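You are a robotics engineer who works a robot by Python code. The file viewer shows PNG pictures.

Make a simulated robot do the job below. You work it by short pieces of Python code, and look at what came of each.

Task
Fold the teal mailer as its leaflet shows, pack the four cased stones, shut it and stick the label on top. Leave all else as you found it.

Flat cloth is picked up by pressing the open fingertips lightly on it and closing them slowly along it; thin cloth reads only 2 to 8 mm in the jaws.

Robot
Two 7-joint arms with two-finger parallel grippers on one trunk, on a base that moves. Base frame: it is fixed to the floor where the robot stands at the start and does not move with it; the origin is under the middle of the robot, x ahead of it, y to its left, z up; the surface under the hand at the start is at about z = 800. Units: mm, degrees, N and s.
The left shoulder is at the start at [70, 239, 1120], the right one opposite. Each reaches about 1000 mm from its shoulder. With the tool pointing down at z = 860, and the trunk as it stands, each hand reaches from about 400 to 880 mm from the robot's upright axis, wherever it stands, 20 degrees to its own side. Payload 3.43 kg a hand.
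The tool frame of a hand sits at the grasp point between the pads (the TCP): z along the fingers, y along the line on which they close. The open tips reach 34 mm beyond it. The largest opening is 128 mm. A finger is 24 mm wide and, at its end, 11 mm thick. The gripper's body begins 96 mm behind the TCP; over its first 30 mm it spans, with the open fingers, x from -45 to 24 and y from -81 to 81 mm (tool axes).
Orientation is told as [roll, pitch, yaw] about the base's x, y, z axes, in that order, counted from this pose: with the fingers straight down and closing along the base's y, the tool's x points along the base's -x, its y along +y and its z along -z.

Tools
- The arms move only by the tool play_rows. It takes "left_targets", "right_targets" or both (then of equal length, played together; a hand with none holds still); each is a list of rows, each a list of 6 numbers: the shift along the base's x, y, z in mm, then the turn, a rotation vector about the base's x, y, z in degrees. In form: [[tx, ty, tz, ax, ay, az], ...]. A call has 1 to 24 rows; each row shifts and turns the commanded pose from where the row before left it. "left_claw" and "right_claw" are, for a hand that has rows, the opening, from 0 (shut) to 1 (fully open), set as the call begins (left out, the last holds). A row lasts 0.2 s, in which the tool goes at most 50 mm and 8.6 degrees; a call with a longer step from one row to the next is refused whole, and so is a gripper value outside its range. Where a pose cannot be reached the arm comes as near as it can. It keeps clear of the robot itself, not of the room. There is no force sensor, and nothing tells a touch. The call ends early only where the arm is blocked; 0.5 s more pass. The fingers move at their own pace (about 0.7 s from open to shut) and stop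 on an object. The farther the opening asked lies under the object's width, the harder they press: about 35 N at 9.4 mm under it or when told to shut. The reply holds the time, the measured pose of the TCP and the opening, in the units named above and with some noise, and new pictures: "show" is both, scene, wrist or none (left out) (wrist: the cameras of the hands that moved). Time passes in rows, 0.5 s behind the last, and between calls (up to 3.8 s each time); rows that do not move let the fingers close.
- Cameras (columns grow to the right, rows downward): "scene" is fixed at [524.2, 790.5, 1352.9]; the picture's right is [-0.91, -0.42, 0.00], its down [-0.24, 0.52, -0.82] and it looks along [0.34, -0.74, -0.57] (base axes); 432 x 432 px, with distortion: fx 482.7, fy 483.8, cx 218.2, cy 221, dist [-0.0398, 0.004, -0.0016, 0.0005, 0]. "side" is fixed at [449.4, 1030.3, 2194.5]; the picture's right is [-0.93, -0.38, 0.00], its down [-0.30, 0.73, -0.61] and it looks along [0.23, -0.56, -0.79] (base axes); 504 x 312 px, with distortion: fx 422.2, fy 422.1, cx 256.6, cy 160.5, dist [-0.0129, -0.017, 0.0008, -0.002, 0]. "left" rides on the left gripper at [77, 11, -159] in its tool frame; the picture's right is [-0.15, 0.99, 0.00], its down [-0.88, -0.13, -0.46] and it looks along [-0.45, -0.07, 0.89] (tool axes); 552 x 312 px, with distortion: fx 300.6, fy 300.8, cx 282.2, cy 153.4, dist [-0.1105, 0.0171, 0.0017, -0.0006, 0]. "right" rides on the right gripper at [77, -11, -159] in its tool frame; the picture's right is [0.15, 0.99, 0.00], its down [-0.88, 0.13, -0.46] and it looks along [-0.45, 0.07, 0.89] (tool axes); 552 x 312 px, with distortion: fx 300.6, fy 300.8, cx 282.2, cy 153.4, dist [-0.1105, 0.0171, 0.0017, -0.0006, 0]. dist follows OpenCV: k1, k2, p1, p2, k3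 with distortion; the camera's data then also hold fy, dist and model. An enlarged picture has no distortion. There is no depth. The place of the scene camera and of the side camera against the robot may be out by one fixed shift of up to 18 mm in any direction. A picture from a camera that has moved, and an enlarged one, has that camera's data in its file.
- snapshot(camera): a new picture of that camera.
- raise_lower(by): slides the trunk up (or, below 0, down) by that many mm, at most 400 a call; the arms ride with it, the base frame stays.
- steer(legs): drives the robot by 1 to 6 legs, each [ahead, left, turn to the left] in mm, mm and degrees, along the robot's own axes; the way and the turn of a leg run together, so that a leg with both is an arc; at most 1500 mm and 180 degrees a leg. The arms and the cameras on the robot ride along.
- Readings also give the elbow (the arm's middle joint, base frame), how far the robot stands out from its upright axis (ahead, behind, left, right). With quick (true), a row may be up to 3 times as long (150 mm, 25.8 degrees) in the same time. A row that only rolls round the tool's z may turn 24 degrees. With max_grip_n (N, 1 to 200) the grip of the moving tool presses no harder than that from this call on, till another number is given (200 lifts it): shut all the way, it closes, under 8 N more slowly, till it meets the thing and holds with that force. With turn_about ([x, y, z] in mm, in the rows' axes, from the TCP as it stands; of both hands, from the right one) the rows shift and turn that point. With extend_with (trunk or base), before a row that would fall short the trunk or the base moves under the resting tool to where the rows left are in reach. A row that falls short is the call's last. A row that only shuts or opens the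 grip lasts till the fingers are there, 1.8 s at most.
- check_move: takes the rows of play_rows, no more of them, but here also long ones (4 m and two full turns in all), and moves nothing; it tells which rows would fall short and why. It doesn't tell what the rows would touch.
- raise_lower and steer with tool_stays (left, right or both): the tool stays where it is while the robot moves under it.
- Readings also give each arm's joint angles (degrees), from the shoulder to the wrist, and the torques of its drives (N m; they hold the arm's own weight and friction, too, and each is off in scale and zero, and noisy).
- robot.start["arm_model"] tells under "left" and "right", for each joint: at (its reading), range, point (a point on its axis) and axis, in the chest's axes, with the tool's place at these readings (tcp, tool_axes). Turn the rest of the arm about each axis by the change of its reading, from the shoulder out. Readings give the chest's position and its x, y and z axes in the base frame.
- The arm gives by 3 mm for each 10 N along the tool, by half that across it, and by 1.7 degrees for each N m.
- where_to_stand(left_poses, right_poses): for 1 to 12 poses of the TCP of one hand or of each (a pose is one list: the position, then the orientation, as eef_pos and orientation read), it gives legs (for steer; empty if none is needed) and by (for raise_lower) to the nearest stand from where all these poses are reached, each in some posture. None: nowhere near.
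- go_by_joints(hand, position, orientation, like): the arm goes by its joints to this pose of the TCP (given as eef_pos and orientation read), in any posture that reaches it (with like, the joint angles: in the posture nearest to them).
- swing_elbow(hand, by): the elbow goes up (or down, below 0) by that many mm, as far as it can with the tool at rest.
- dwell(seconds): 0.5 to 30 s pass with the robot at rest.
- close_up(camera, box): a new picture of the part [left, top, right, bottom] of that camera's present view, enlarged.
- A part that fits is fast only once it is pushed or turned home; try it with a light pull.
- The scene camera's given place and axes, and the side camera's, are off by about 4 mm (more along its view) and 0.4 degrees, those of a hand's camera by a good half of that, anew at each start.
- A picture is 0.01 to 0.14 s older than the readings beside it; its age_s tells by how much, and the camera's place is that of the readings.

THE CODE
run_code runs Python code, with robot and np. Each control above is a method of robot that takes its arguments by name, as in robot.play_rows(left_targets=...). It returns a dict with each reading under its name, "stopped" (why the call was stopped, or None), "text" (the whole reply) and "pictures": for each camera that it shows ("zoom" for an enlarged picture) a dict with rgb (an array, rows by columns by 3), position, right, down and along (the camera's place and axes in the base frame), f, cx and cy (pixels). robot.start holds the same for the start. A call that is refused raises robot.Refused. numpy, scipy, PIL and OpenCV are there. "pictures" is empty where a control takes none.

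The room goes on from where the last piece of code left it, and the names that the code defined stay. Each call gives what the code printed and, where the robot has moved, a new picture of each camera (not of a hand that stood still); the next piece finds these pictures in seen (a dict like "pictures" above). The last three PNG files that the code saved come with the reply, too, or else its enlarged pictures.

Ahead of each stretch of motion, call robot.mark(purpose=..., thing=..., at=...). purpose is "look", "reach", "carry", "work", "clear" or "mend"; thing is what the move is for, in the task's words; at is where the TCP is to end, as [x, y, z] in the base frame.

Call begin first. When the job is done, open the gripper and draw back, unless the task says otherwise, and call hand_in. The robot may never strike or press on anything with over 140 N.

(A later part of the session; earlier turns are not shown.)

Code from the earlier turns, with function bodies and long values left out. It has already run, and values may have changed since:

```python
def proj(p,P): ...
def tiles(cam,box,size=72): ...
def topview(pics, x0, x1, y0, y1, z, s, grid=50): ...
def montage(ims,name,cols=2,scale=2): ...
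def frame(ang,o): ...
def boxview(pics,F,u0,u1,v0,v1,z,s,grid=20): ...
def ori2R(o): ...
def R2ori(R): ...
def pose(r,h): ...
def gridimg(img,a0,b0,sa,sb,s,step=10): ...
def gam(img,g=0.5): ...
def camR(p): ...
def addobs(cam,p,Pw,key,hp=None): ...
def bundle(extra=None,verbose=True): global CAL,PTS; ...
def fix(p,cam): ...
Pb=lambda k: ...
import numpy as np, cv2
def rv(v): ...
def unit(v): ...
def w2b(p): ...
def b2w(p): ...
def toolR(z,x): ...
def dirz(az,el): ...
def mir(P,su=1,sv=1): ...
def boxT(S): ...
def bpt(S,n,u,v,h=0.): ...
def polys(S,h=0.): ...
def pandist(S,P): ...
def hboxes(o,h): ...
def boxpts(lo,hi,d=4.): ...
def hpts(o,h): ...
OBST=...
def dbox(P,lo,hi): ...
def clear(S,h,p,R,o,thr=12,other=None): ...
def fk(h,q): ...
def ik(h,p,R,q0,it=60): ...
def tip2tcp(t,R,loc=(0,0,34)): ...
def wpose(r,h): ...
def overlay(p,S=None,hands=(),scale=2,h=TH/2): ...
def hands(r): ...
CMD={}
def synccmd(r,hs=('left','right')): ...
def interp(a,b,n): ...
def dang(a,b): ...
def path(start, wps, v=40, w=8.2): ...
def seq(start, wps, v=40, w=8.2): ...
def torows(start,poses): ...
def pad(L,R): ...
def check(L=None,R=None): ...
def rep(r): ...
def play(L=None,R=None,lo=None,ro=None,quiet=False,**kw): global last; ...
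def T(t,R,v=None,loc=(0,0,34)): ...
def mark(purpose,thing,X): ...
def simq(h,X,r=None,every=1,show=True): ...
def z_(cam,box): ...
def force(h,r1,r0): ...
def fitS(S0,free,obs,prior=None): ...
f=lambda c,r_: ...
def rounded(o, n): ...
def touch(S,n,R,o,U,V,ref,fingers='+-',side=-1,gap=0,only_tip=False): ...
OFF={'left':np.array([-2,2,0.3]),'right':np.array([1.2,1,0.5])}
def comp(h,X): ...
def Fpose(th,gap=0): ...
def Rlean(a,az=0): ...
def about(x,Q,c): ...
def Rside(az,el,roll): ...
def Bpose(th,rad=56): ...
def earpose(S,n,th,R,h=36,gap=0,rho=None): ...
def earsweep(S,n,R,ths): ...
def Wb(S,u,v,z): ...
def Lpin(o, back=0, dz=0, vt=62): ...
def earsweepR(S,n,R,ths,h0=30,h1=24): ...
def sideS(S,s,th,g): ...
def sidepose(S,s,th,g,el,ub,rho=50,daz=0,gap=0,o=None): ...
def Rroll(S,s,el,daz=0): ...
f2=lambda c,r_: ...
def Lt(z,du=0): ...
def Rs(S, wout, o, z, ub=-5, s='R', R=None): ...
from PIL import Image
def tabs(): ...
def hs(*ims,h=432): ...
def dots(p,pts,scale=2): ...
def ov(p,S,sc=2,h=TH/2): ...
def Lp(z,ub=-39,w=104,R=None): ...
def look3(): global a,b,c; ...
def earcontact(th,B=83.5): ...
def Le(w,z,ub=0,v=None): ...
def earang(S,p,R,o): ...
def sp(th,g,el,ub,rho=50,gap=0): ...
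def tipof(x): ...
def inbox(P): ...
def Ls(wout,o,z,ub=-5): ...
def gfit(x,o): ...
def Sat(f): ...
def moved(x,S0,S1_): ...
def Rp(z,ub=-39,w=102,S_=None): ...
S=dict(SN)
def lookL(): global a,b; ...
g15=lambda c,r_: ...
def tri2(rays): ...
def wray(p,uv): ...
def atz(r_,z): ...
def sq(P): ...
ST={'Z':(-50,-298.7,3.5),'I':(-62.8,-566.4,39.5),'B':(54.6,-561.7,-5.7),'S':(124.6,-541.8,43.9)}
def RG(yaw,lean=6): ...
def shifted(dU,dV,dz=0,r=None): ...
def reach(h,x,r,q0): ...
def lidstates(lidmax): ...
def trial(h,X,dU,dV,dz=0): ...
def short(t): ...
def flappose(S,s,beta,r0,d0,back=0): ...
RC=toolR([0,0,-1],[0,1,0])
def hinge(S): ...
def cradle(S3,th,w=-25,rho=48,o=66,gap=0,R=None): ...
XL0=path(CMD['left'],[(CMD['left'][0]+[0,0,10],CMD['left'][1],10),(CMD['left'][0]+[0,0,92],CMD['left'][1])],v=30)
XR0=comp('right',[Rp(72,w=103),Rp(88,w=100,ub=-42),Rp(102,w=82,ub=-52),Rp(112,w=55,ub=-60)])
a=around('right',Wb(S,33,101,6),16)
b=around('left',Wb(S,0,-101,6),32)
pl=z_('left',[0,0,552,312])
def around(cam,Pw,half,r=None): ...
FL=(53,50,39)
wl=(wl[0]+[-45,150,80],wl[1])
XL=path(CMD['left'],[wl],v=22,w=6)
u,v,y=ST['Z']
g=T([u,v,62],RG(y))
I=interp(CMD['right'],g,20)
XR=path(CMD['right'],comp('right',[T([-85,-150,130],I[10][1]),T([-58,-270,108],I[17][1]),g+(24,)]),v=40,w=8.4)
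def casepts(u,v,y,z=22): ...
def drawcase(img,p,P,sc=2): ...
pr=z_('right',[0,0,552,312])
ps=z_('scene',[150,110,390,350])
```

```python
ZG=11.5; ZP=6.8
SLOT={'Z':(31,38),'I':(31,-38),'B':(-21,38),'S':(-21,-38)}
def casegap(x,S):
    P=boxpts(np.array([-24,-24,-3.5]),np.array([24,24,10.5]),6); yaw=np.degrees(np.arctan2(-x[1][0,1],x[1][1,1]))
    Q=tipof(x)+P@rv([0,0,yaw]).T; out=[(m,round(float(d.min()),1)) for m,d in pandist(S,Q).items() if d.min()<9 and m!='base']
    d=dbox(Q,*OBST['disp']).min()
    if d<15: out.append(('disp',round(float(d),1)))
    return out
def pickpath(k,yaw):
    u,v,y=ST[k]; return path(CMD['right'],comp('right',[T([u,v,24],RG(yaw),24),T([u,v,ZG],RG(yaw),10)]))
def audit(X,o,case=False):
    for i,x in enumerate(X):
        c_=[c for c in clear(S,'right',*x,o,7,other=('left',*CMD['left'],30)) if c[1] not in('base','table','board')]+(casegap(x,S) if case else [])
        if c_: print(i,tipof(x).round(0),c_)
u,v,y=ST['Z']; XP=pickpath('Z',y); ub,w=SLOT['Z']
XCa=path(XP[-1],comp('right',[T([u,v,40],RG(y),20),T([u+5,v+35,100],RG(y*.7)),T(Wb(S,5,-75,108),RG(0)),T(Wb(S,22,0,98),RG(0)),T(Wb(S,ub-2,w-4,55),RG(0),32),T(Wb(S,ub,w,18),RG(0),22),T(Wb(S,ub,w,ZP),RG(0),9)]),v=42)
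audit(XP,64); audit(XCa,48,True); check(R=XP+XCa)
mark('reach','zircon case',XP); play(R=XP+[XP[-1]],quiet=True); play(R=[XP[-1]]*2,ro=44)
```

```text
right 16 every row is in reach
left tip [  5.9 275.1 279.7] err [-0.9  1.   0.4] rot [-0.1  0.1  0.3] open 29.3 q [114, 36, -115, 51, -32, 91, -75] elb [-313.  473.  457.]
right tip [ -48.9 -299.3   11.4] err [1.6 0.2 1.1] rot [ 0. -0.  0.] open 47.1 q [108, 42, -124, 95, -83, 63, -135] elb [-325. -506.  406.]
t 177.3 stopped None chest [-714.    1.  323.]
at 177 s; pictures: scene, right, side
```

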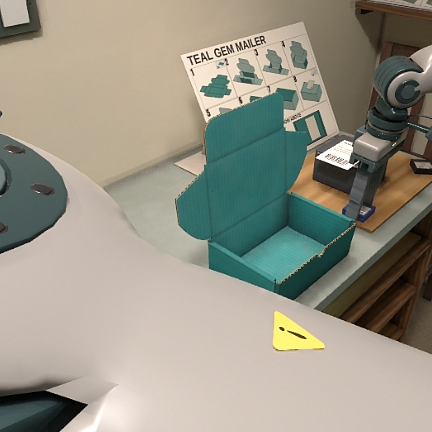

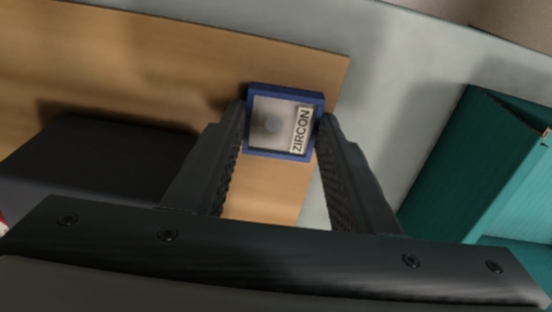

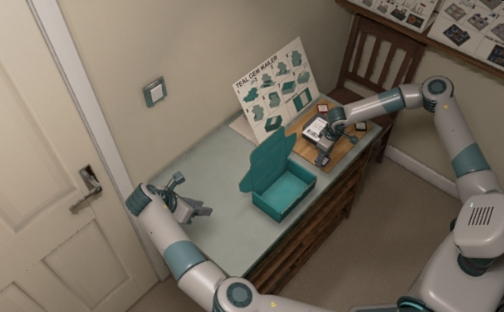

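```python
mark('carry','zircon case',XCa); play(R=XCa+[XCa[-1]])
pr=z_('right',[0,0,552,312]); a=around('right',Wb(S,0,101,6),40)
Image.fromarray(drawcase(ov(pr,S),pr,casepts(*Wb(S,ub,w,0)[:2],0,16.8))).save('m1.png'); Image.fromarray(cv2.resize(gam(a['rgb']),None,fx=2,fy=2,interpolation=cv2.INTER_CUBIC)).save('m2.png')
```

```text
left tip [  6.3 275.7 278.9] err [-0.5  1.6 -0.4] rot [-0.1  0.1  0.3] open 29.3 q [114, 36, -115, 51, -32, 92, -75] elb [-315.  470.  459.]
right tip [ -3.7 -30.8   7.6] err [0.7 2.1 2. ] rot [-0.1 -0.1  0.1] open 47.1 q [103, 10, -120, 76, -76, 64, -120] elb [-230. -285.  401.]
t 180.4 stopped None chest [-713.    2.  320.]
at 180 s; pictures: scene, right, side, m1.png, m2.png
```

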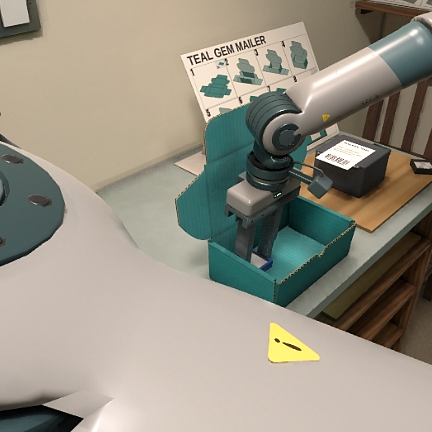

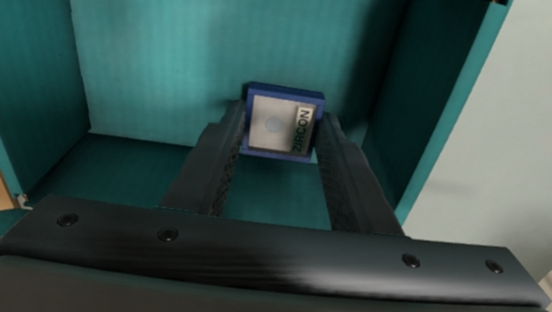

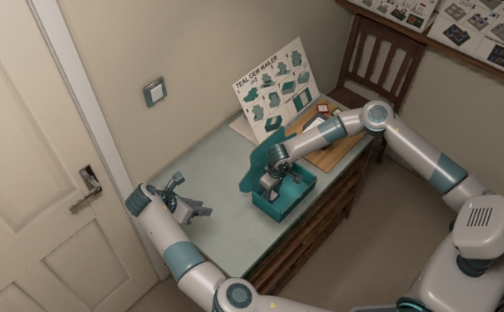

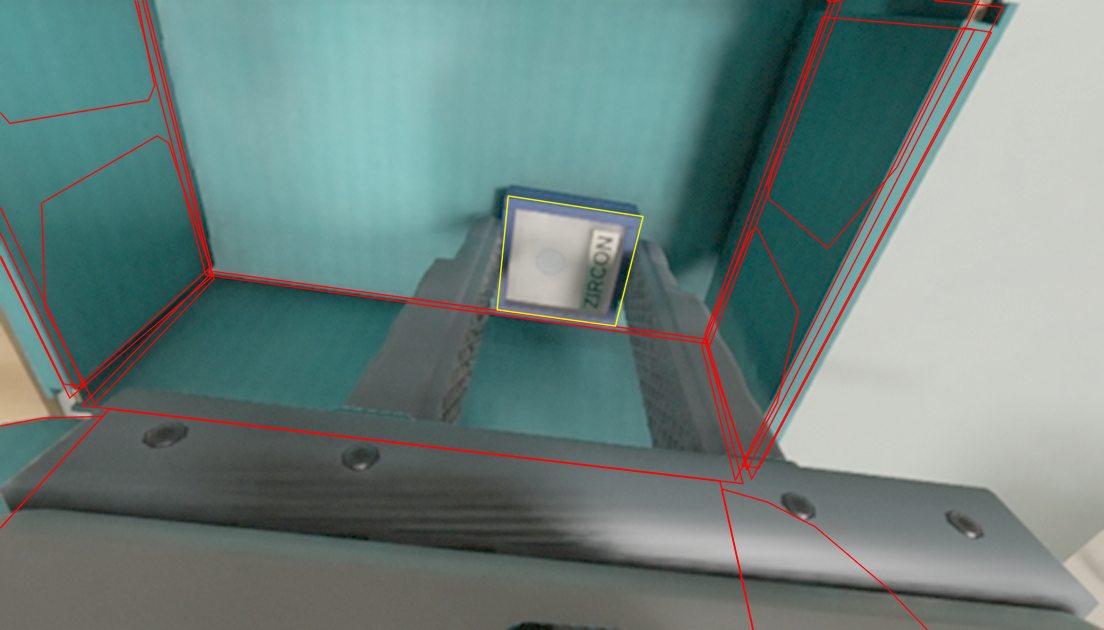

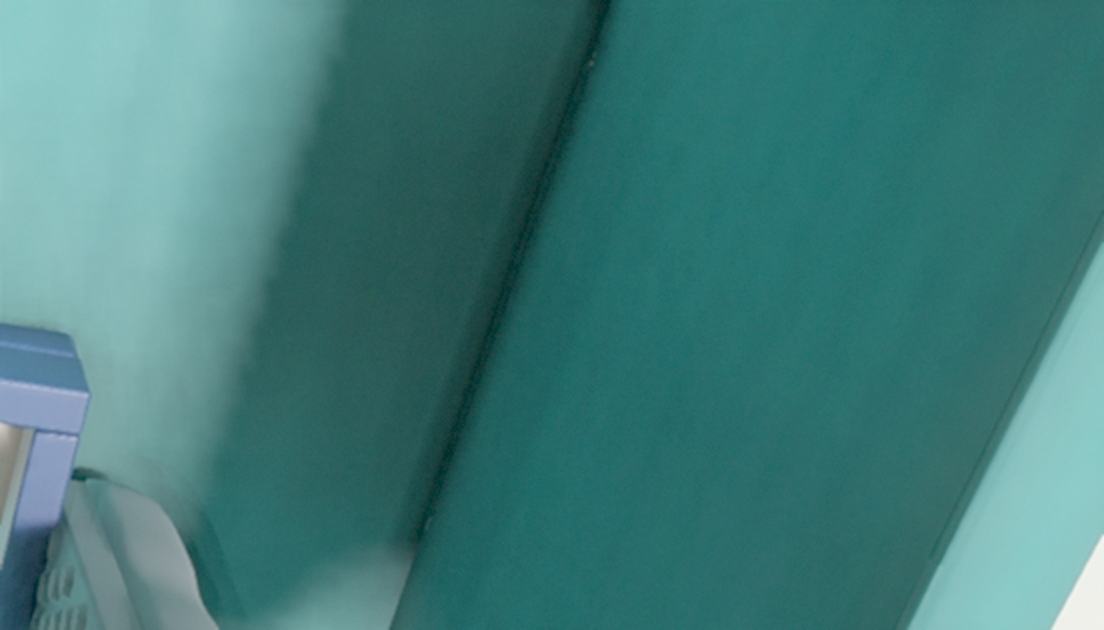

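```python
ZP=5.6
x=comp('right',[T(Wb(S,ub,w-1,ZP),RG(0))]); play(R=x*2,quiet=True)
u,v,y=ST['I']
XO=[x[0]]+path(x[0],comp('right',[T(Wb(S,ub-2,w-1,35),RG(0),22),T(Wb(S,ub-10,w-12,88),RG(0)),T(Wb(S,0,-70,125),RG(-10)),T([u-45,v+150,140],RG(y-90))]),v=44)
audit(XO,60); check(R=XO)
mark('clear','zircon case',XO[:5]); play(R=XO[:5],ro=58,quiet=True)
robot.mark(purpose='reach',thing='iolite case',at=[round(float(a)) for a in w2b([u,v,ZG+34])])
play(R=XO[5:]+[XO[-1]],ro=64)
ps=z_('scene',[150,110,390,350]); Image.fromarray(ov(ps,S)).save('m2.png')
```

```text
right 13 every row is in reach
left tip [  5.9 274.7 280.7] err [-0.9  0.6  1.4] rot [-0.1  0.1  0.3] open 29.3 q [114, 36, -115, 51, -32, 91, -75] elb [-314.  472.  457.]
right tip [-107.4 -415.9  139.5] err [1.  1.4 0.7] rot [-0.1  0.3 -0. ] open 64.1 q [122, 55, -123, 99, -79, 82, -91] elb [-413. -574.  450.]
t 186.9 stopped None chest [-715.    2.  323.]
at 187 s; pictures: scene, right, side, m2.png
```

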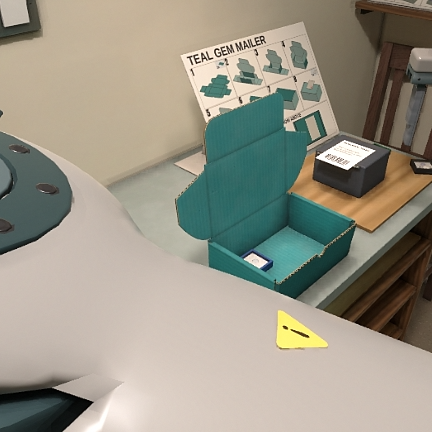

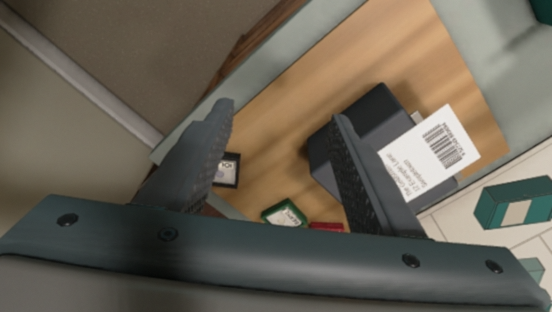

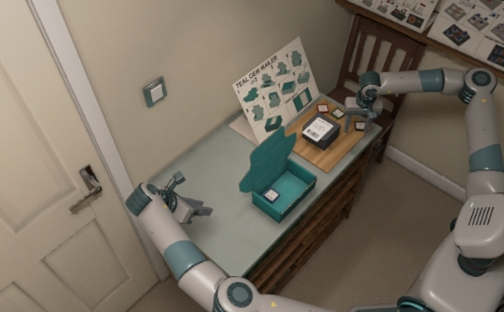

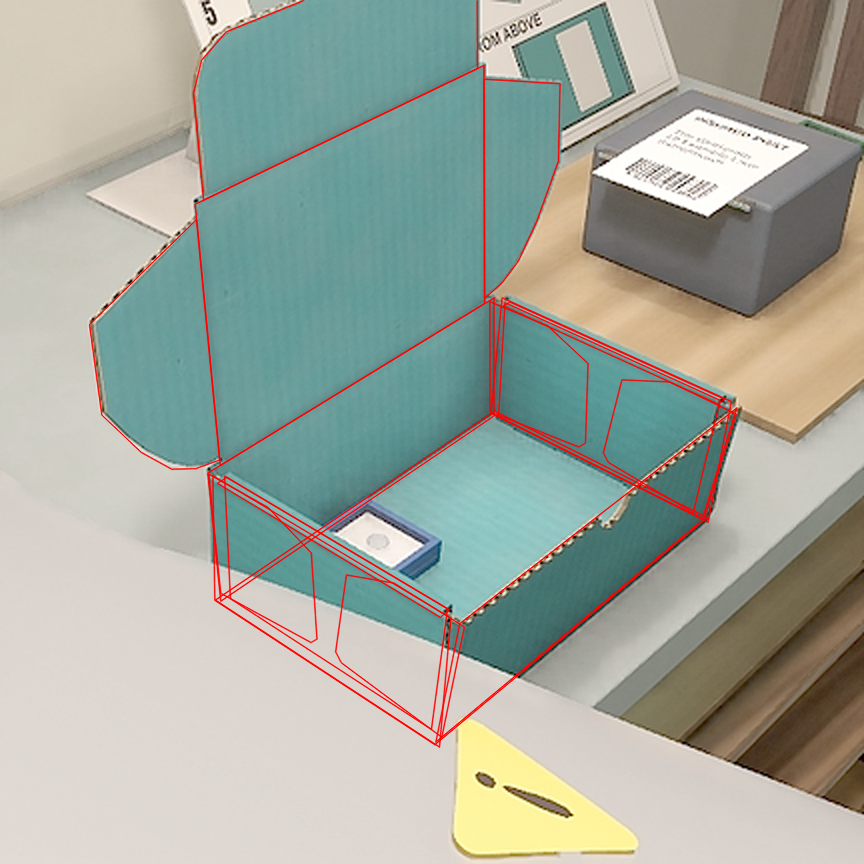

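```python
LB_s=z_('scene',[305,122,395,212]); LB_r=z_('right',[330,70,510,220]); LB_d=around('side',np.array([40,-400,90.]),18); LF_s=z_('scene',[280,100,340,160])
Image.fromarray(hs(LB_s['rgb'],LF_s['rgb'],h=864)).save('m1.png'); Image.fromarray(cv2.resize(LB_r['rgb'],None,fx=2,fy=2,interpolation=cv2.INTER_CUBIC)).save('m2.png'); Image.fromarray(cv2.resize(LB_d['rgb'],None,fx=2,fy=2,interpolation=cv2.INTER_CUBIC)).save('m3.png')
for dz in(-80,):
    dU,dV=45,-150
    pre=[]
    X=pre+[T([*ST['I'][:2],11],RG(-50.5)),T(Wb(S,31,38,120),RG(0)),T(Wb(S,-21,38,6),RG(0)),T([*ST['B'][:2],130],RG(-5.7)),T([*ST['B'][:2],11],RG(-5.7)),T([*ST['S'][:2],130],RG(-46)),T([*ST['S'][:2],11],RG(-46))]
    print(dz,'stones',short(trial('right',X,dU,dV,dz)))
    for fr in((90,85,38),(75,75,36),(65,70,34)):
        sts=lidstates(33); S3=sts[-1]
        C=[cradle(S3,th) for th in(0,40,80,110)]
        X=[T(Wb(S,-20,-38,120),RG(0)),flappose(S,'R',*fr,back=50)]+[flappose(s_,'R',*fr) for s_ in sts[::2]+[S3]]+[flappose(S3,'R',*fr,back=70),(C[0][0]+[0,0,30],RC)]+C+[about(C[-1],rv([0,-a_,0]),hinge(S3)) for a_ in(20,38)]
        print(dz,fr,short(trial('right',X,dU,dV,dz)))
```

```text
-80 stones ok
-80 (90, 85, 38) ok
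-80 (75, 75, 36) ok
-80 (65, 70, 34) ok
at 187 s; pictures: scene, side, m1.png, m2.png, m3.png
```

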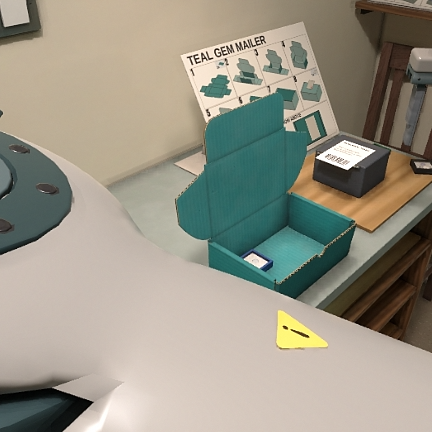

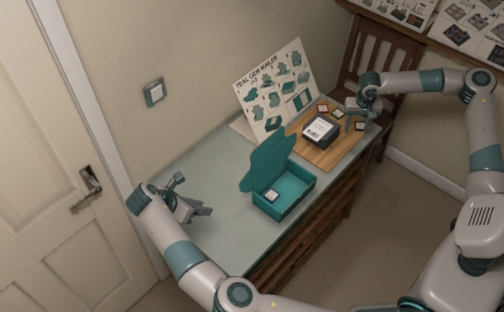

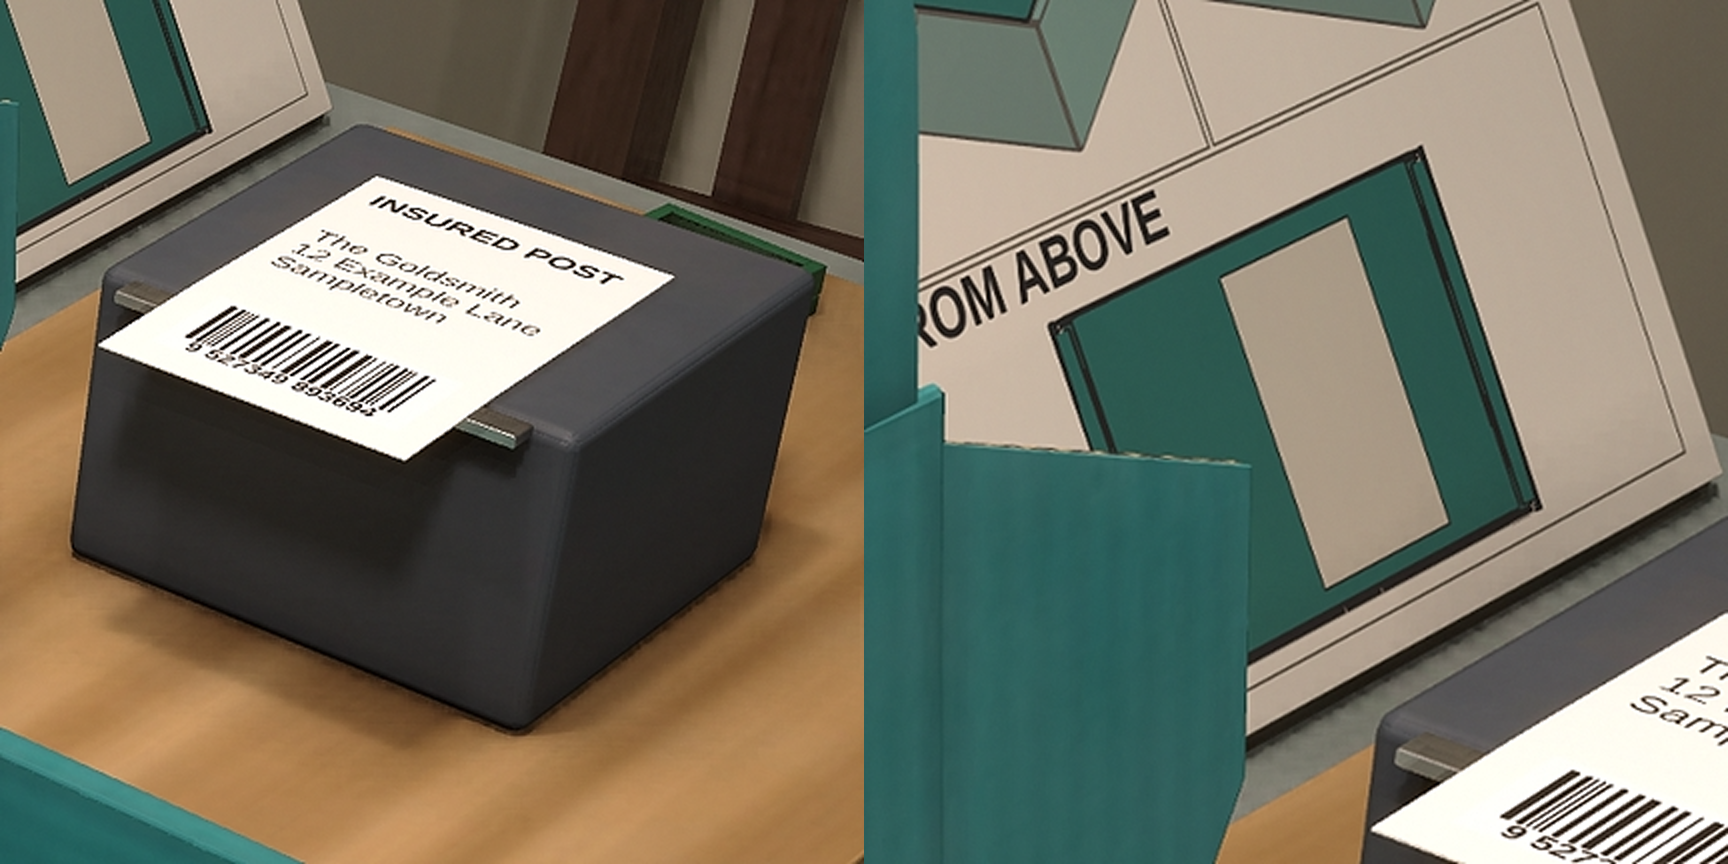

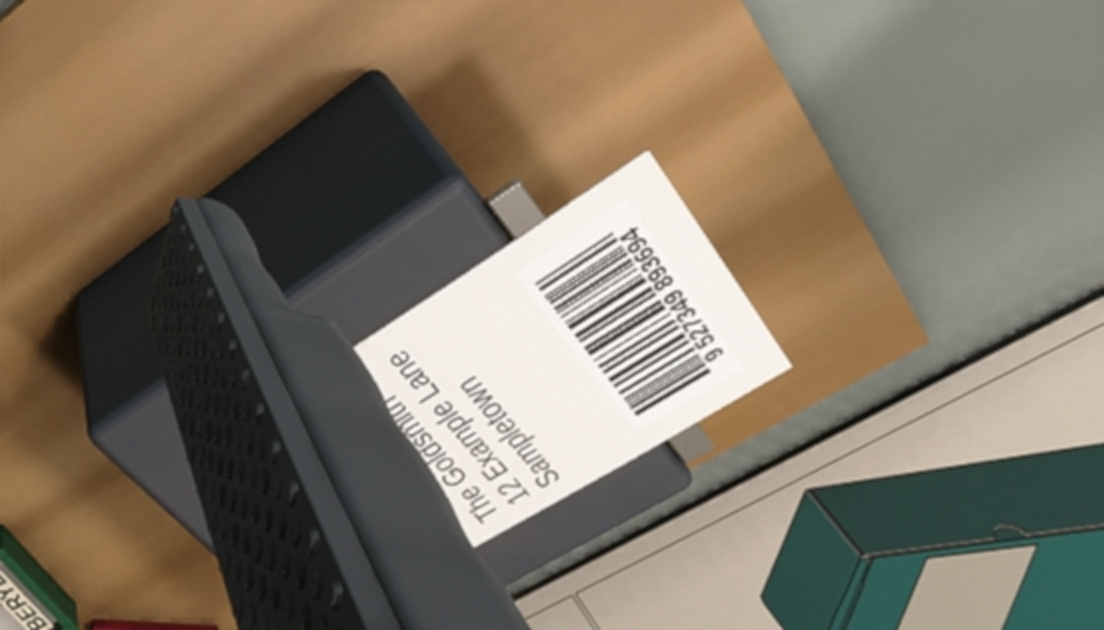

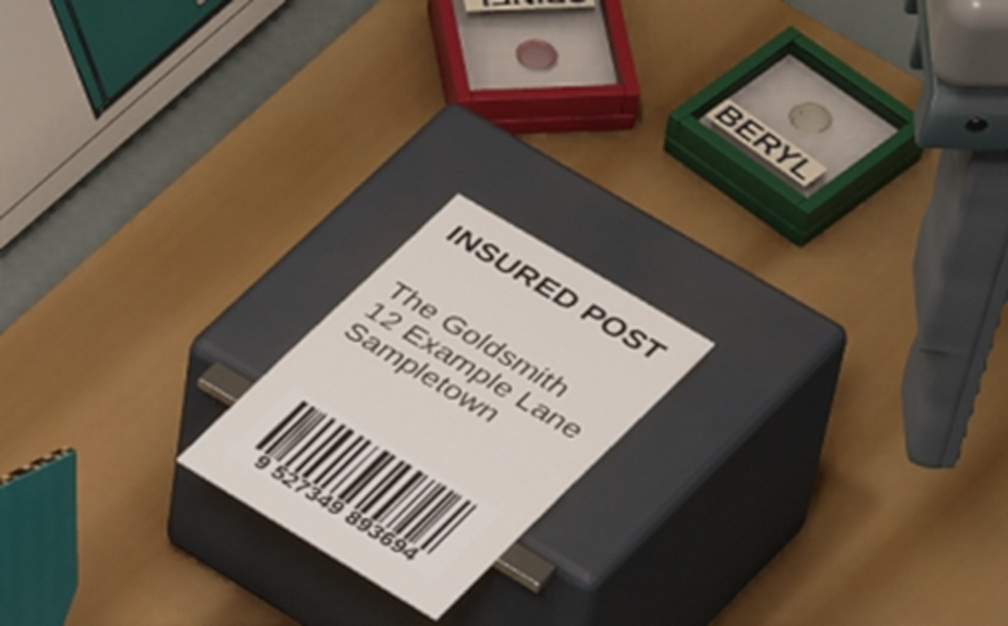

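```python
LC=[]
for s_,d_,r_ in[((98,346),(177,460),(793,366)),((406,461),(438,620),(648,151)),((674,275),(714,345),None),((376,177),(458,193),None),((516,436),(541,583),(520,183)),((116,292),(199,379),None)]:
    rays=[wray(LB_s,f2(*s_)),wray(LB_d,f2(*d_))]+([wray(LB_r,f2(*r_))] if r_ else [])
    P,e=tri2(rays); LC.append(P); print(P.round(1),round(e,1))
robot.mark(purpose='reach',thing='iolite case',at=[round(float(a)) for a in w2b([u,v,ZG+34])])
r=robot.steer(legs=[[45,-150,0]]); print(r['stopped'],r['robot x, y, heading'])
for h in('left','right'): p,R=wpose(r,h); print(h,(p+R[:,2]*34).round(1))
last=r
```

```text
[  72.  -313.    84.9] 0.8
[  -4.4 -314.4   84.9] 0.7
[  -1.7 -429.7   84.8] 0.0
[  75.6 -430.6   83.2] 0.0
[ -16.  -338.9   85.5] 1.0
[  85.5 -339.7   82.7] 0.0
None [78.3, 290.6, -19.7]
left [ 51.3 123.5 280.8]
right [ -62.5 -565.9  138.3]
at 189 s; pictures: scene, right, left, side
```

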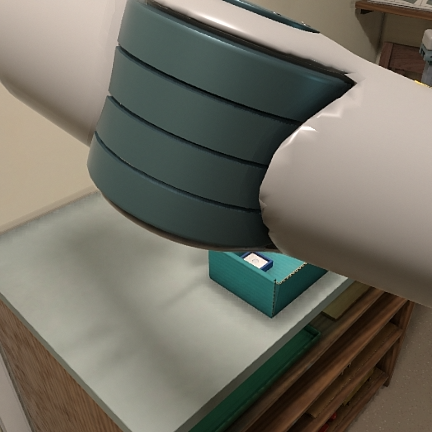

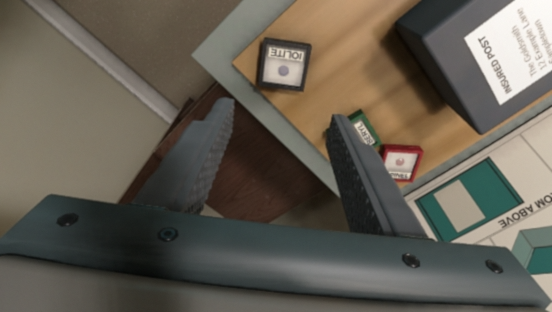

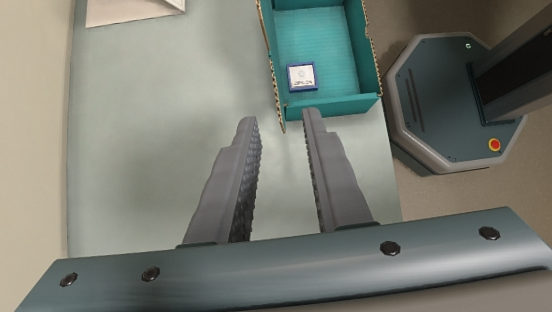

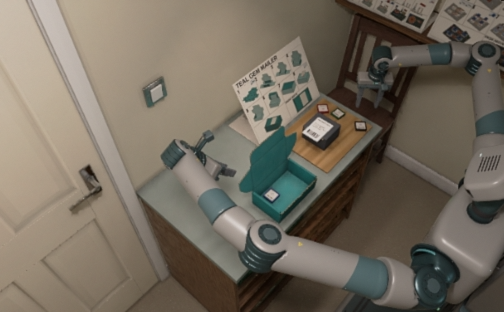

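```python
p,R=wpose(last,'left'); print(clear(S,'left',p-[0,0,80],R,30,15))
r=robot.raise_lower(by=-80); last=r
for h in('left','right'):
    p,R=wpose(r,h); CMD[h]=(p,R)
rep(r)
pr=z_('right',[0,0,552,312]); pl=z_('left',[0,0,552,312]); img=ov(pr,None)
for k in 'IBS': drawcase(img,pr,casepts(*ST[k]))
Image.fromarray(img).save('m1.png'); Image.fromarray(ov(pl,S)).save('m2.png')
```

```text
[]
left tip [ 49.4 125.5 199.9] err [0. 0. 0.] rot [0. 0. 0.] open 29.3 q [114, 36, -115, 51, -32, 92, -75] elb [-269.  322.  378.]
right tip [ -63.  -566.2   59.7] err [0. 0. 0.] rot [0. 0. 0.] open 64.1 q [122, 55, -123, 100, -80, 82, -90] elb [-368. -724.  370.]
t 190.4 stopped None chest [-670. -149.  242.]
at 190 s; pictures: scene, right, left, side, m1.png, m2.png
```

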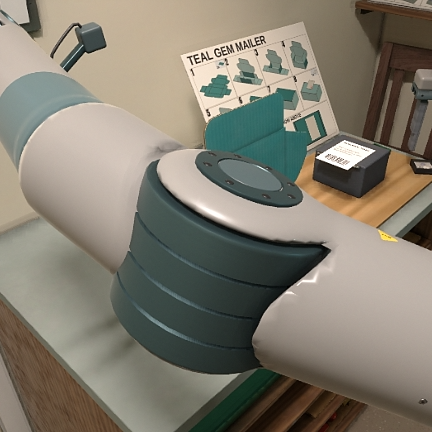

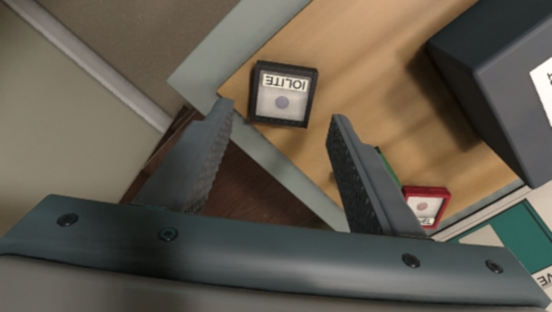

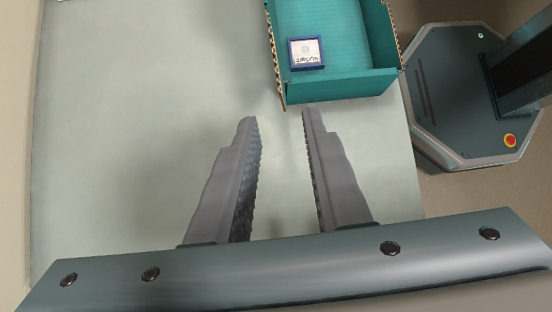

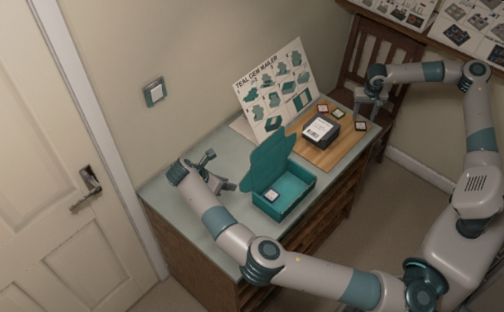

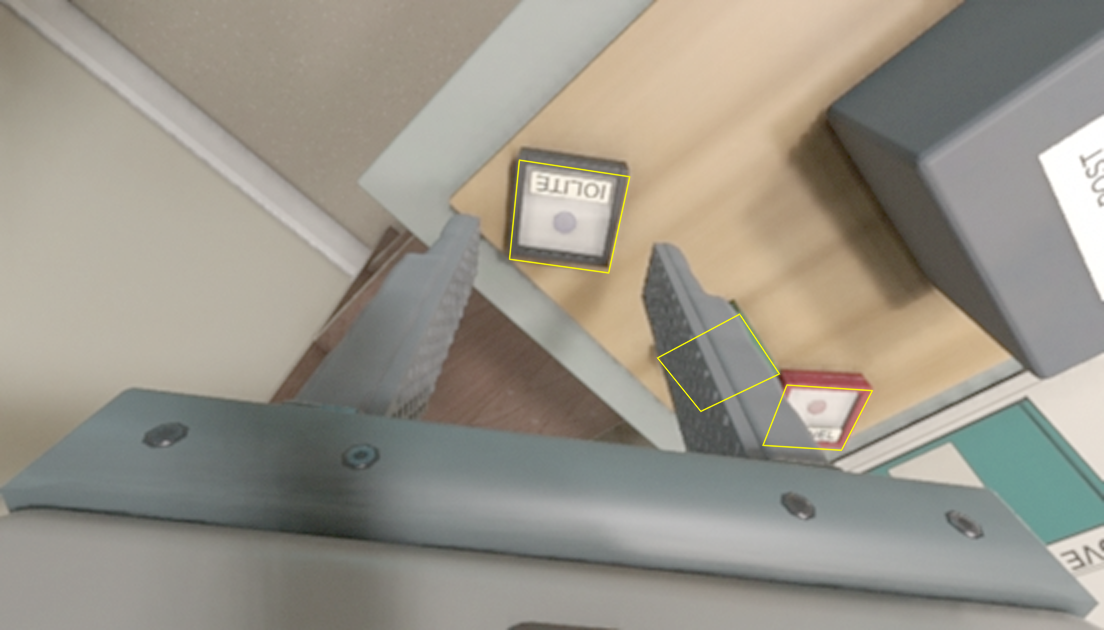

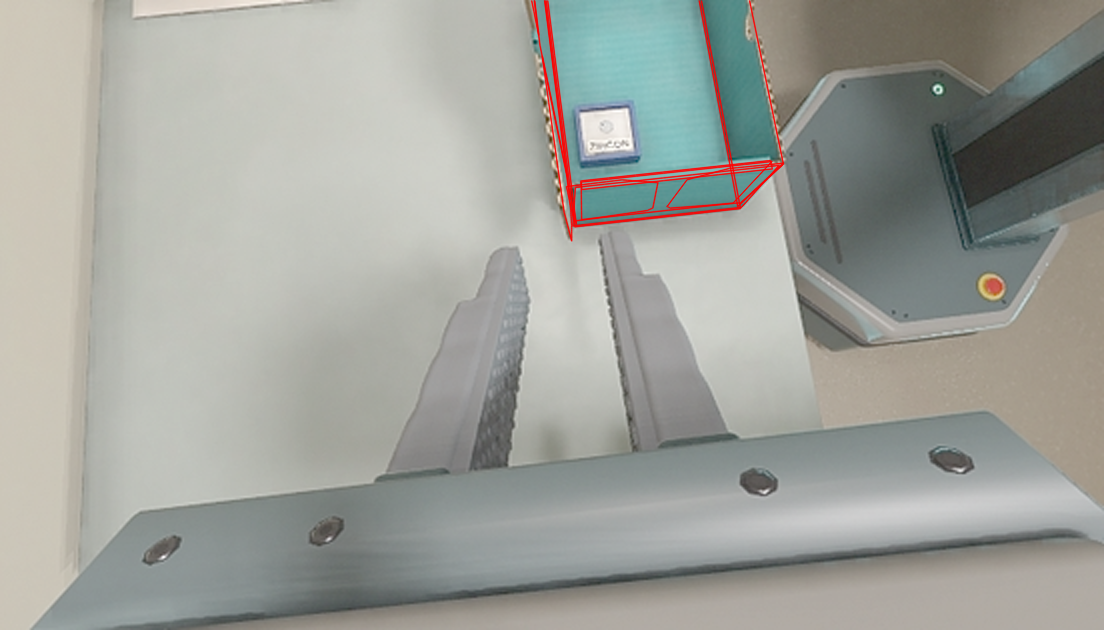

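```python
OBST['disp']=([-30,-468,0],[100,-312,86])
u,v,y=ST['I']; y-=90; XP=pickpath('I',y); ub,w=SLOT['I']
XCa=path(XP[-1],comp('right',[T([u,v,38],RG(y),20),T([-75,-480,95],RG(y*.75)),T([-62,-320,112],RG(y*.3)),T(Wb(S,8,-120,110),RG(0)),T(Wb(S,24,-55,97),RG(0)),T(Wb(S,ub-2,w,55),RG(0),32),T(Wb(S,ub,w,18),RG(0),22),T(Wb(S,ub,w,ZP),RG(0),8)]),v=46)
audit(XP,64); audit(XCa,48,True); check(R=XP+XCa)
mark('reach','iolite case',XP); play(R=XP+[XP[-1]],quiet=True); play(R=[XP[-1]]*2,ro=44)
```

```text
3 [ -75. -471.   95.] [('disp', 12.3)]
4 [ -71. -428.   99.] [('disp', 13.0)]
right 20 every row is in reach
left tip [ 50.4 126.4 199.8] err [ 1.1  0.9 -0.1] rot [0. 0. 0.] open 29.3 q [114, 36, -115, 51, -32, 91, -75] elb [-271.  322.  380.]
right tip [ -63.7 -565.9   10.3] err [-0.4  1.3 -0. ] rot [-0.1 -0.1 -0.2] open 47.2 q [118, 56, -124, 101, -83, 77, -89] elb [-363. -728.  346.]
t 192.3 stopped None chest [-670. -149.  242.]
at 192 s; pictures: scene, right, side
```

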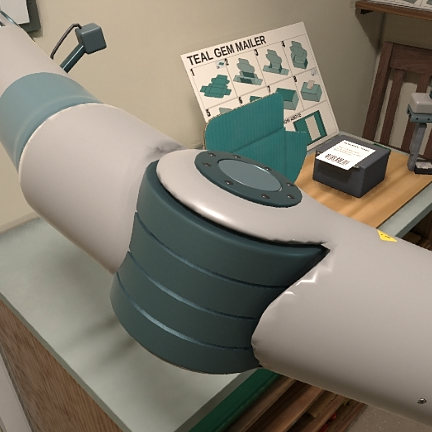

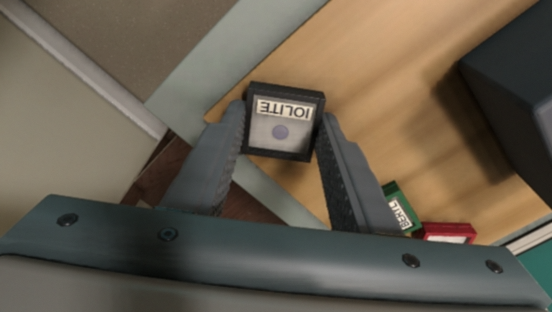

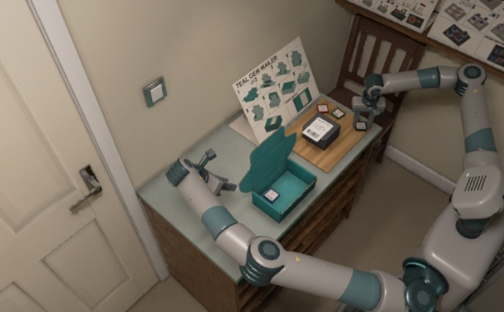

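```python
mark('carry','iolite case',XCa); play(R=XCa+[XCa[-1]])
pr=z_('right',[0,0,552,312])
Image.fromarray(drawcase(ov(pr,S),pr,casepts(*Wb(S,ub,w,0)[:2],0,16.8))).save('m1.png')
```

```text
left tip [ 50.3 125.4 199.5] err [ 0.9 -0.1 -0.4] rot [0. 0. 0.] open 29.3 q [114, 36, -115, 51, -32, 91, -75] elb [-270.  322.  378.]
right tip [  -4.9 -106.8    5.2] err [-0.3  1.9  0.8] rot [ 0.1  0.2 -0.3] open 47.2 q [106, 6, -111, 79, -76, 73, -110] elb [-188. -402.  350.]
t 196.3 stopped None chest [-669. -147.  243.]
at 196 s; pictures: scene, right, side, m1.png
```

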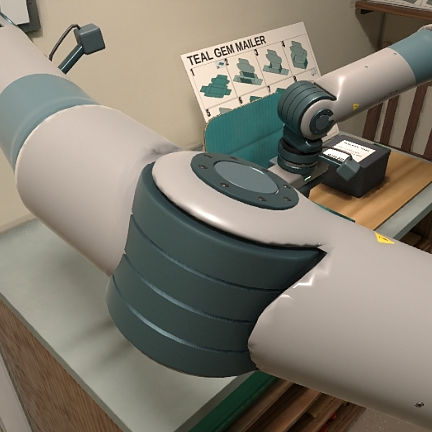

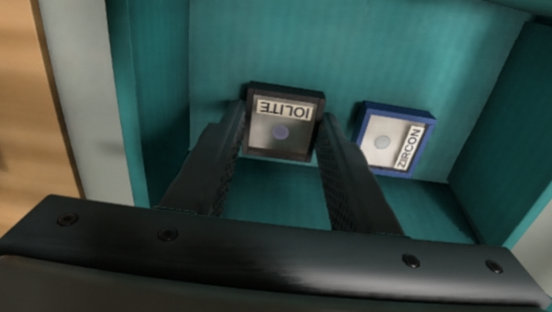

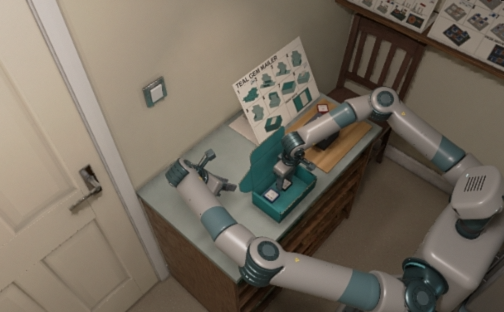

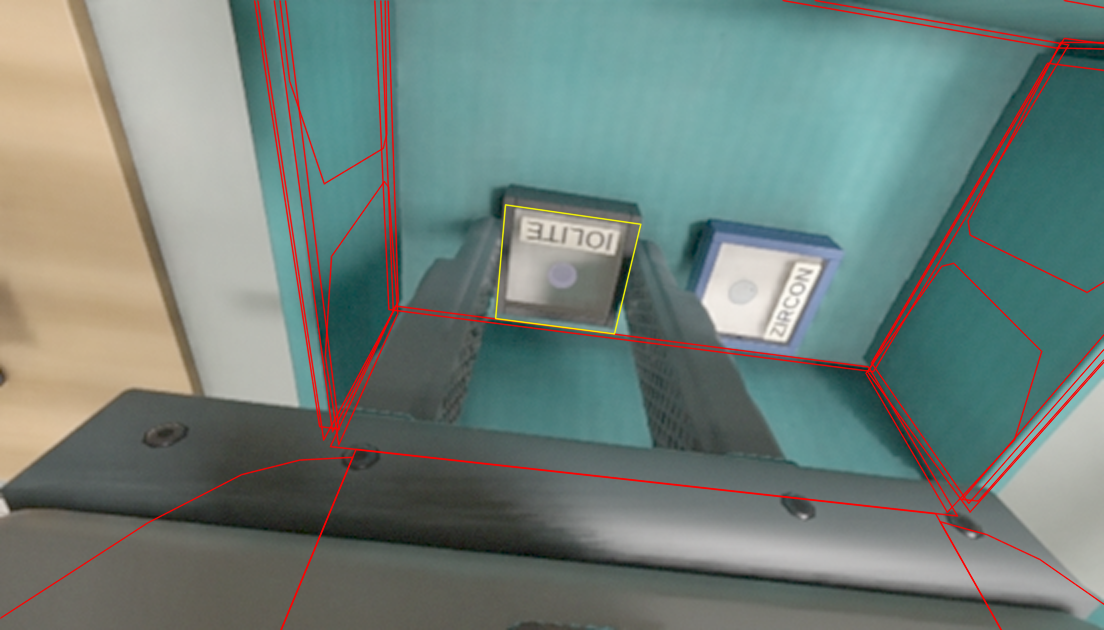

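```python
OFF['right']=np.array([-0.3,1.3,0.3]); ZG=11.0; ZP=5.6
u,v,y=ST['B']; x=CMD['right']
XO=[x]+path(x,comp('right',[T(Wb(S,ub-2,w,35),RG(0),22),T(Wb(S,ub-8,w-8,88),RG(0)),T([-15,-230,120],RG(0)),T([5,-400,122],RG(y*.5)),T([u-8,v+22,108],RG(y)),T([u,v,60],RG(y),32),T([u,v,24],RG(y),24),T([u,v,ZG],RG(y),10)]),v=46)
audit(XO,62); check(R=XO)
mark('clear','iolite case',XO[:5]); play(R=XO[:5],ro=58,quiet=True)
mark('reach','beryl case',XO); play(R=XO[5:]+[XO[-1]],ro=64)
pr=z_('right',[0,0,552,312]); img=ov(pr,None)
for k in 'BS': drawcase(img,pr,casepts(*ST[k]))
Image.fromarray(img).save('m1.png')
```

```text
right 18 every row is in reach
left tip [ 50.8 125.4 199.6] err [ 1.4 -0.1 -0.3] rot [0. 0. 0.] open 29.3 q [114, 36, -115, 51, -32, 91, -75] elb [-267.  324.  381.]
right tip [  56.  -562.3   10.5] err [ 1.2  0.5 -0.2] rot [0.3 0.3 0. ] open 64.3 q [106, 46, -114, 74, -79, 77, -149] elb [-292. -675.  319.]
t 202.9 stopped None chest [-670. -148.  244.]
at 203 s; pictures: scene, right, side, m1.png
```

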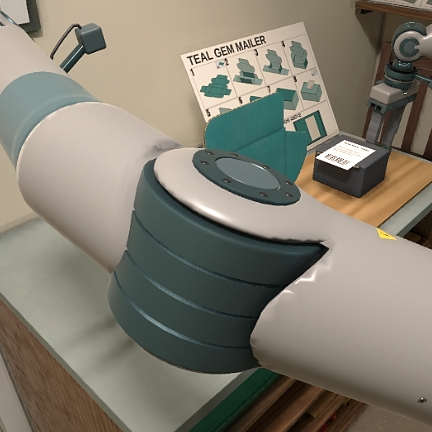

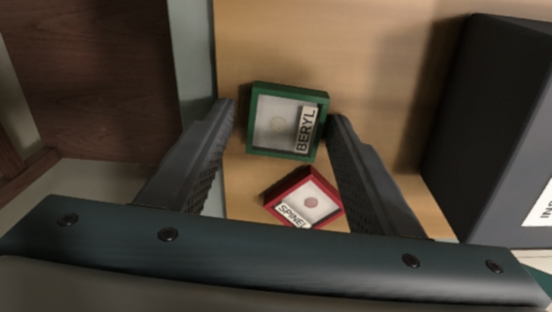

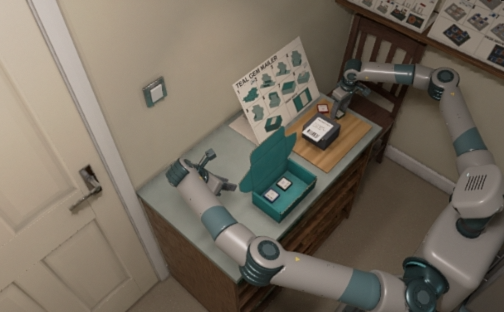

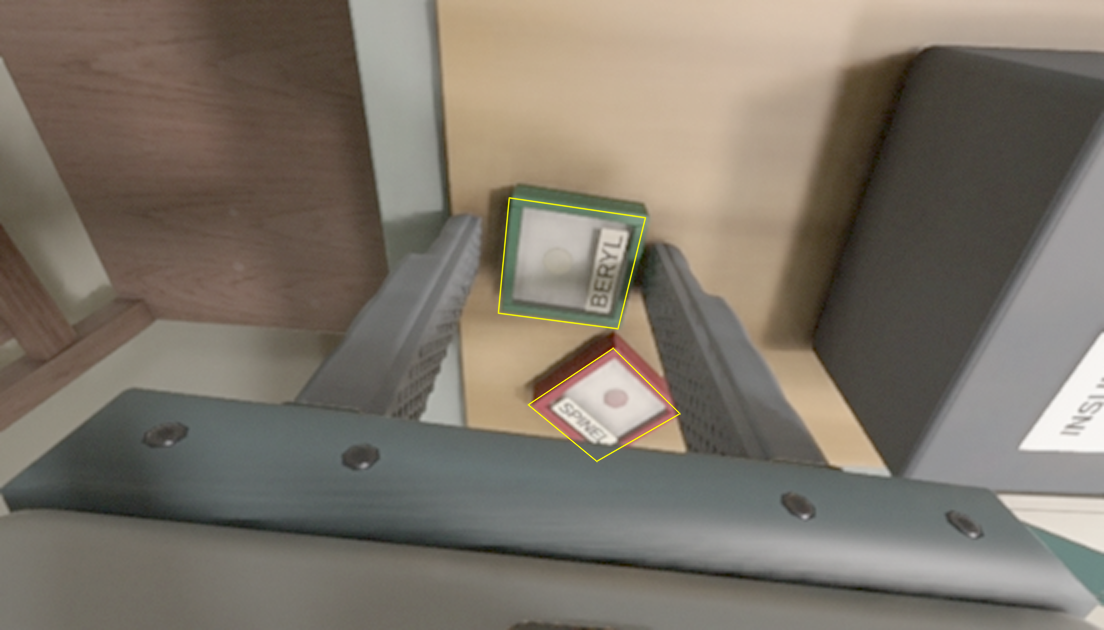

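```python
SLOT['B']=(-23,39); SLOT['S']=(-23,-37)
ub,w=SLOT['B']; x=CMD['right']
XCa=path(x,comp('right',[T([u-1,v,38],RG(y),20),T([u-10,v+15,105],RG(y)),T([10,-440,122],RG(y*.6)),T([-40,-250,118],RG(0)),T(Wb(S,-20,-60,106),RG(0)),T(Wb(S,ub,15,90),RG(0)),T(Wb(S,ub,w-3,52),RG(0),32),T(Wb(S,ub,w,20),RG(0),22),T(Wb(S,ub,w,ZP),RG(0),8)]),v=46)
audit(XCa,48,True); check(R=XCa)
play(R=[x]*2,ro=44,quiet=True); print(last['right_opening'])
assert 45<last['right_opening']<50
mark('carry','beryl case',XCa); play(R=XCa+[XCa[-1]])
pr=z_('right',[0,0,552,312])
Image.fromarray(drawcase(ov(pr,S),pr,casepts(*Wb(S,ub,w,0)[:2],0,16.8))).save('m1.png')
```

```text
right 19 every row is in reach
47.2
left tip [ 50.3 127.4 200.4] err [0.9 1.8 0.5] rot [0. 0. 0.] open 29.3 q [114, 36, -115, 51, -32, 91, -75] elb [-271.  321.  379.]
right tip [-57.4 -30.6   6. ] err [0.5 1.8 0.7] rot [-0.2  0.3 -0.4] open 47.2 q [108, -2, -110, 81, -75, 72, -101] elb [-193. -344.  363.]
t 208.0 stopped None chest [-669. -147.  241.]
at 208 s; pictures: scene, right, side, m1.png
```

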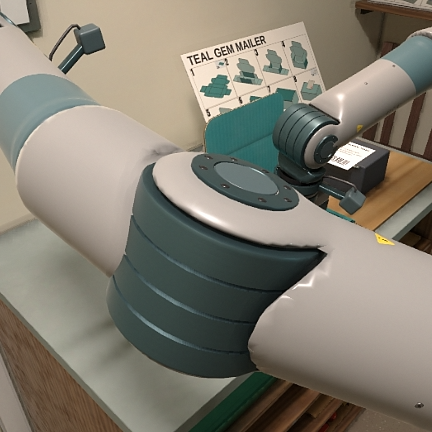

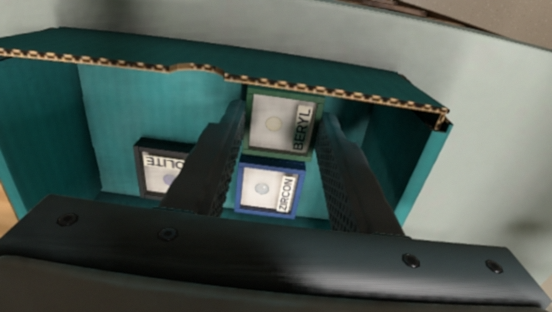

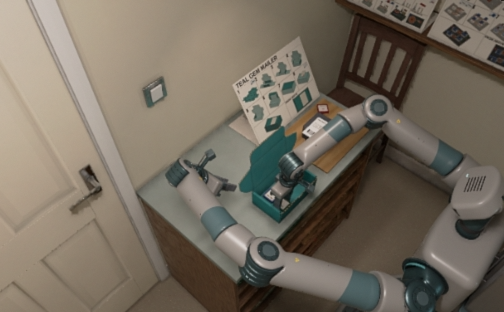

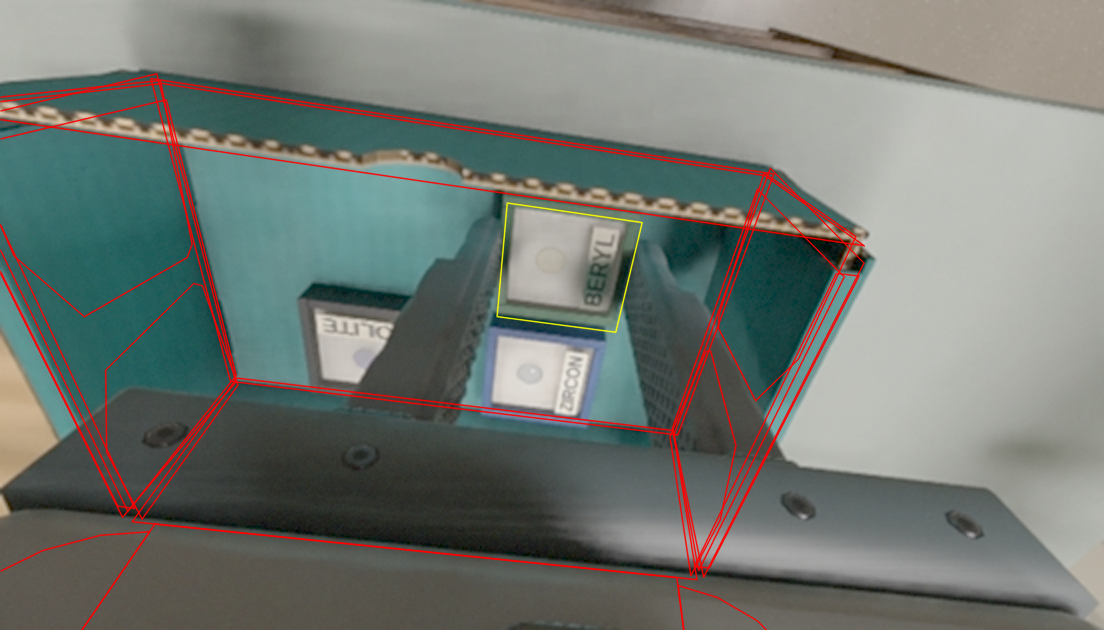

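```python
u,v,y=ST['S']; y-=90; x=CMD['right']; x=(x[0]-[0,0,.6],x[1])
XO=[x]+path(x,comp('right',[T(Wb(S,ub,w,35),RG(0),22),T(Wb(S,ub,w-12,88),RG(0)),T([-45,-200,118],RG(-5)),T([20,-390,122],RG(y*.6)),T([u-14,v+16,108],RG(y)),T([u,v,60],RG(y),32),T([u,v,24],RG(y),24),T([u,v,ZG],RG(y),10)]),v=46)
audit(XO,62); check(R=XO)
mark('clear','beryl case',XO[:5]); play(R=XO[:5],ro=58,quiet=True)
mark('reach','spinel case',XO); play(R=XO[5:]+[XO[-1]],ro=64)
pr=z_('right',[0,0,552,312]); img=ov(pr,None)
for k in 'S': drawcase(img,pr,casepts(*ST[k]))
Image.fromarray(img).save('m1.png')
```

```text
17 [ 125. -543.   39.] [('body', 'leaf', 6.7)]
18 [ 125. -543.   20.] [('body', 'leaf', 6.7)]
19 [ 125. -543.   11.] [('body', 'leaf', 6.7)]
right 20 every row is in reach
left tip [ 52.  125.4 199.4] err [ 2.5 -0.1 -0.6] rot [-0.1 -0.2  0.2] open 29.3 q [114, 36, -115, 51, -32, 91, -75] elb [-268.  322.  380.]
right tip [ 125.4 -542.6   11.6] err [0.4 0.5 0.9] rot [-0.  -0.1 -0.3] open 64.2 q [103, 31, -116, 52, -75, 79, -117] elb [-232. -584.  316.]
t 213.3 stopped None chest [-669. -148.  243.]
at 213 s; pictures: scene, right, side, m1.png
```

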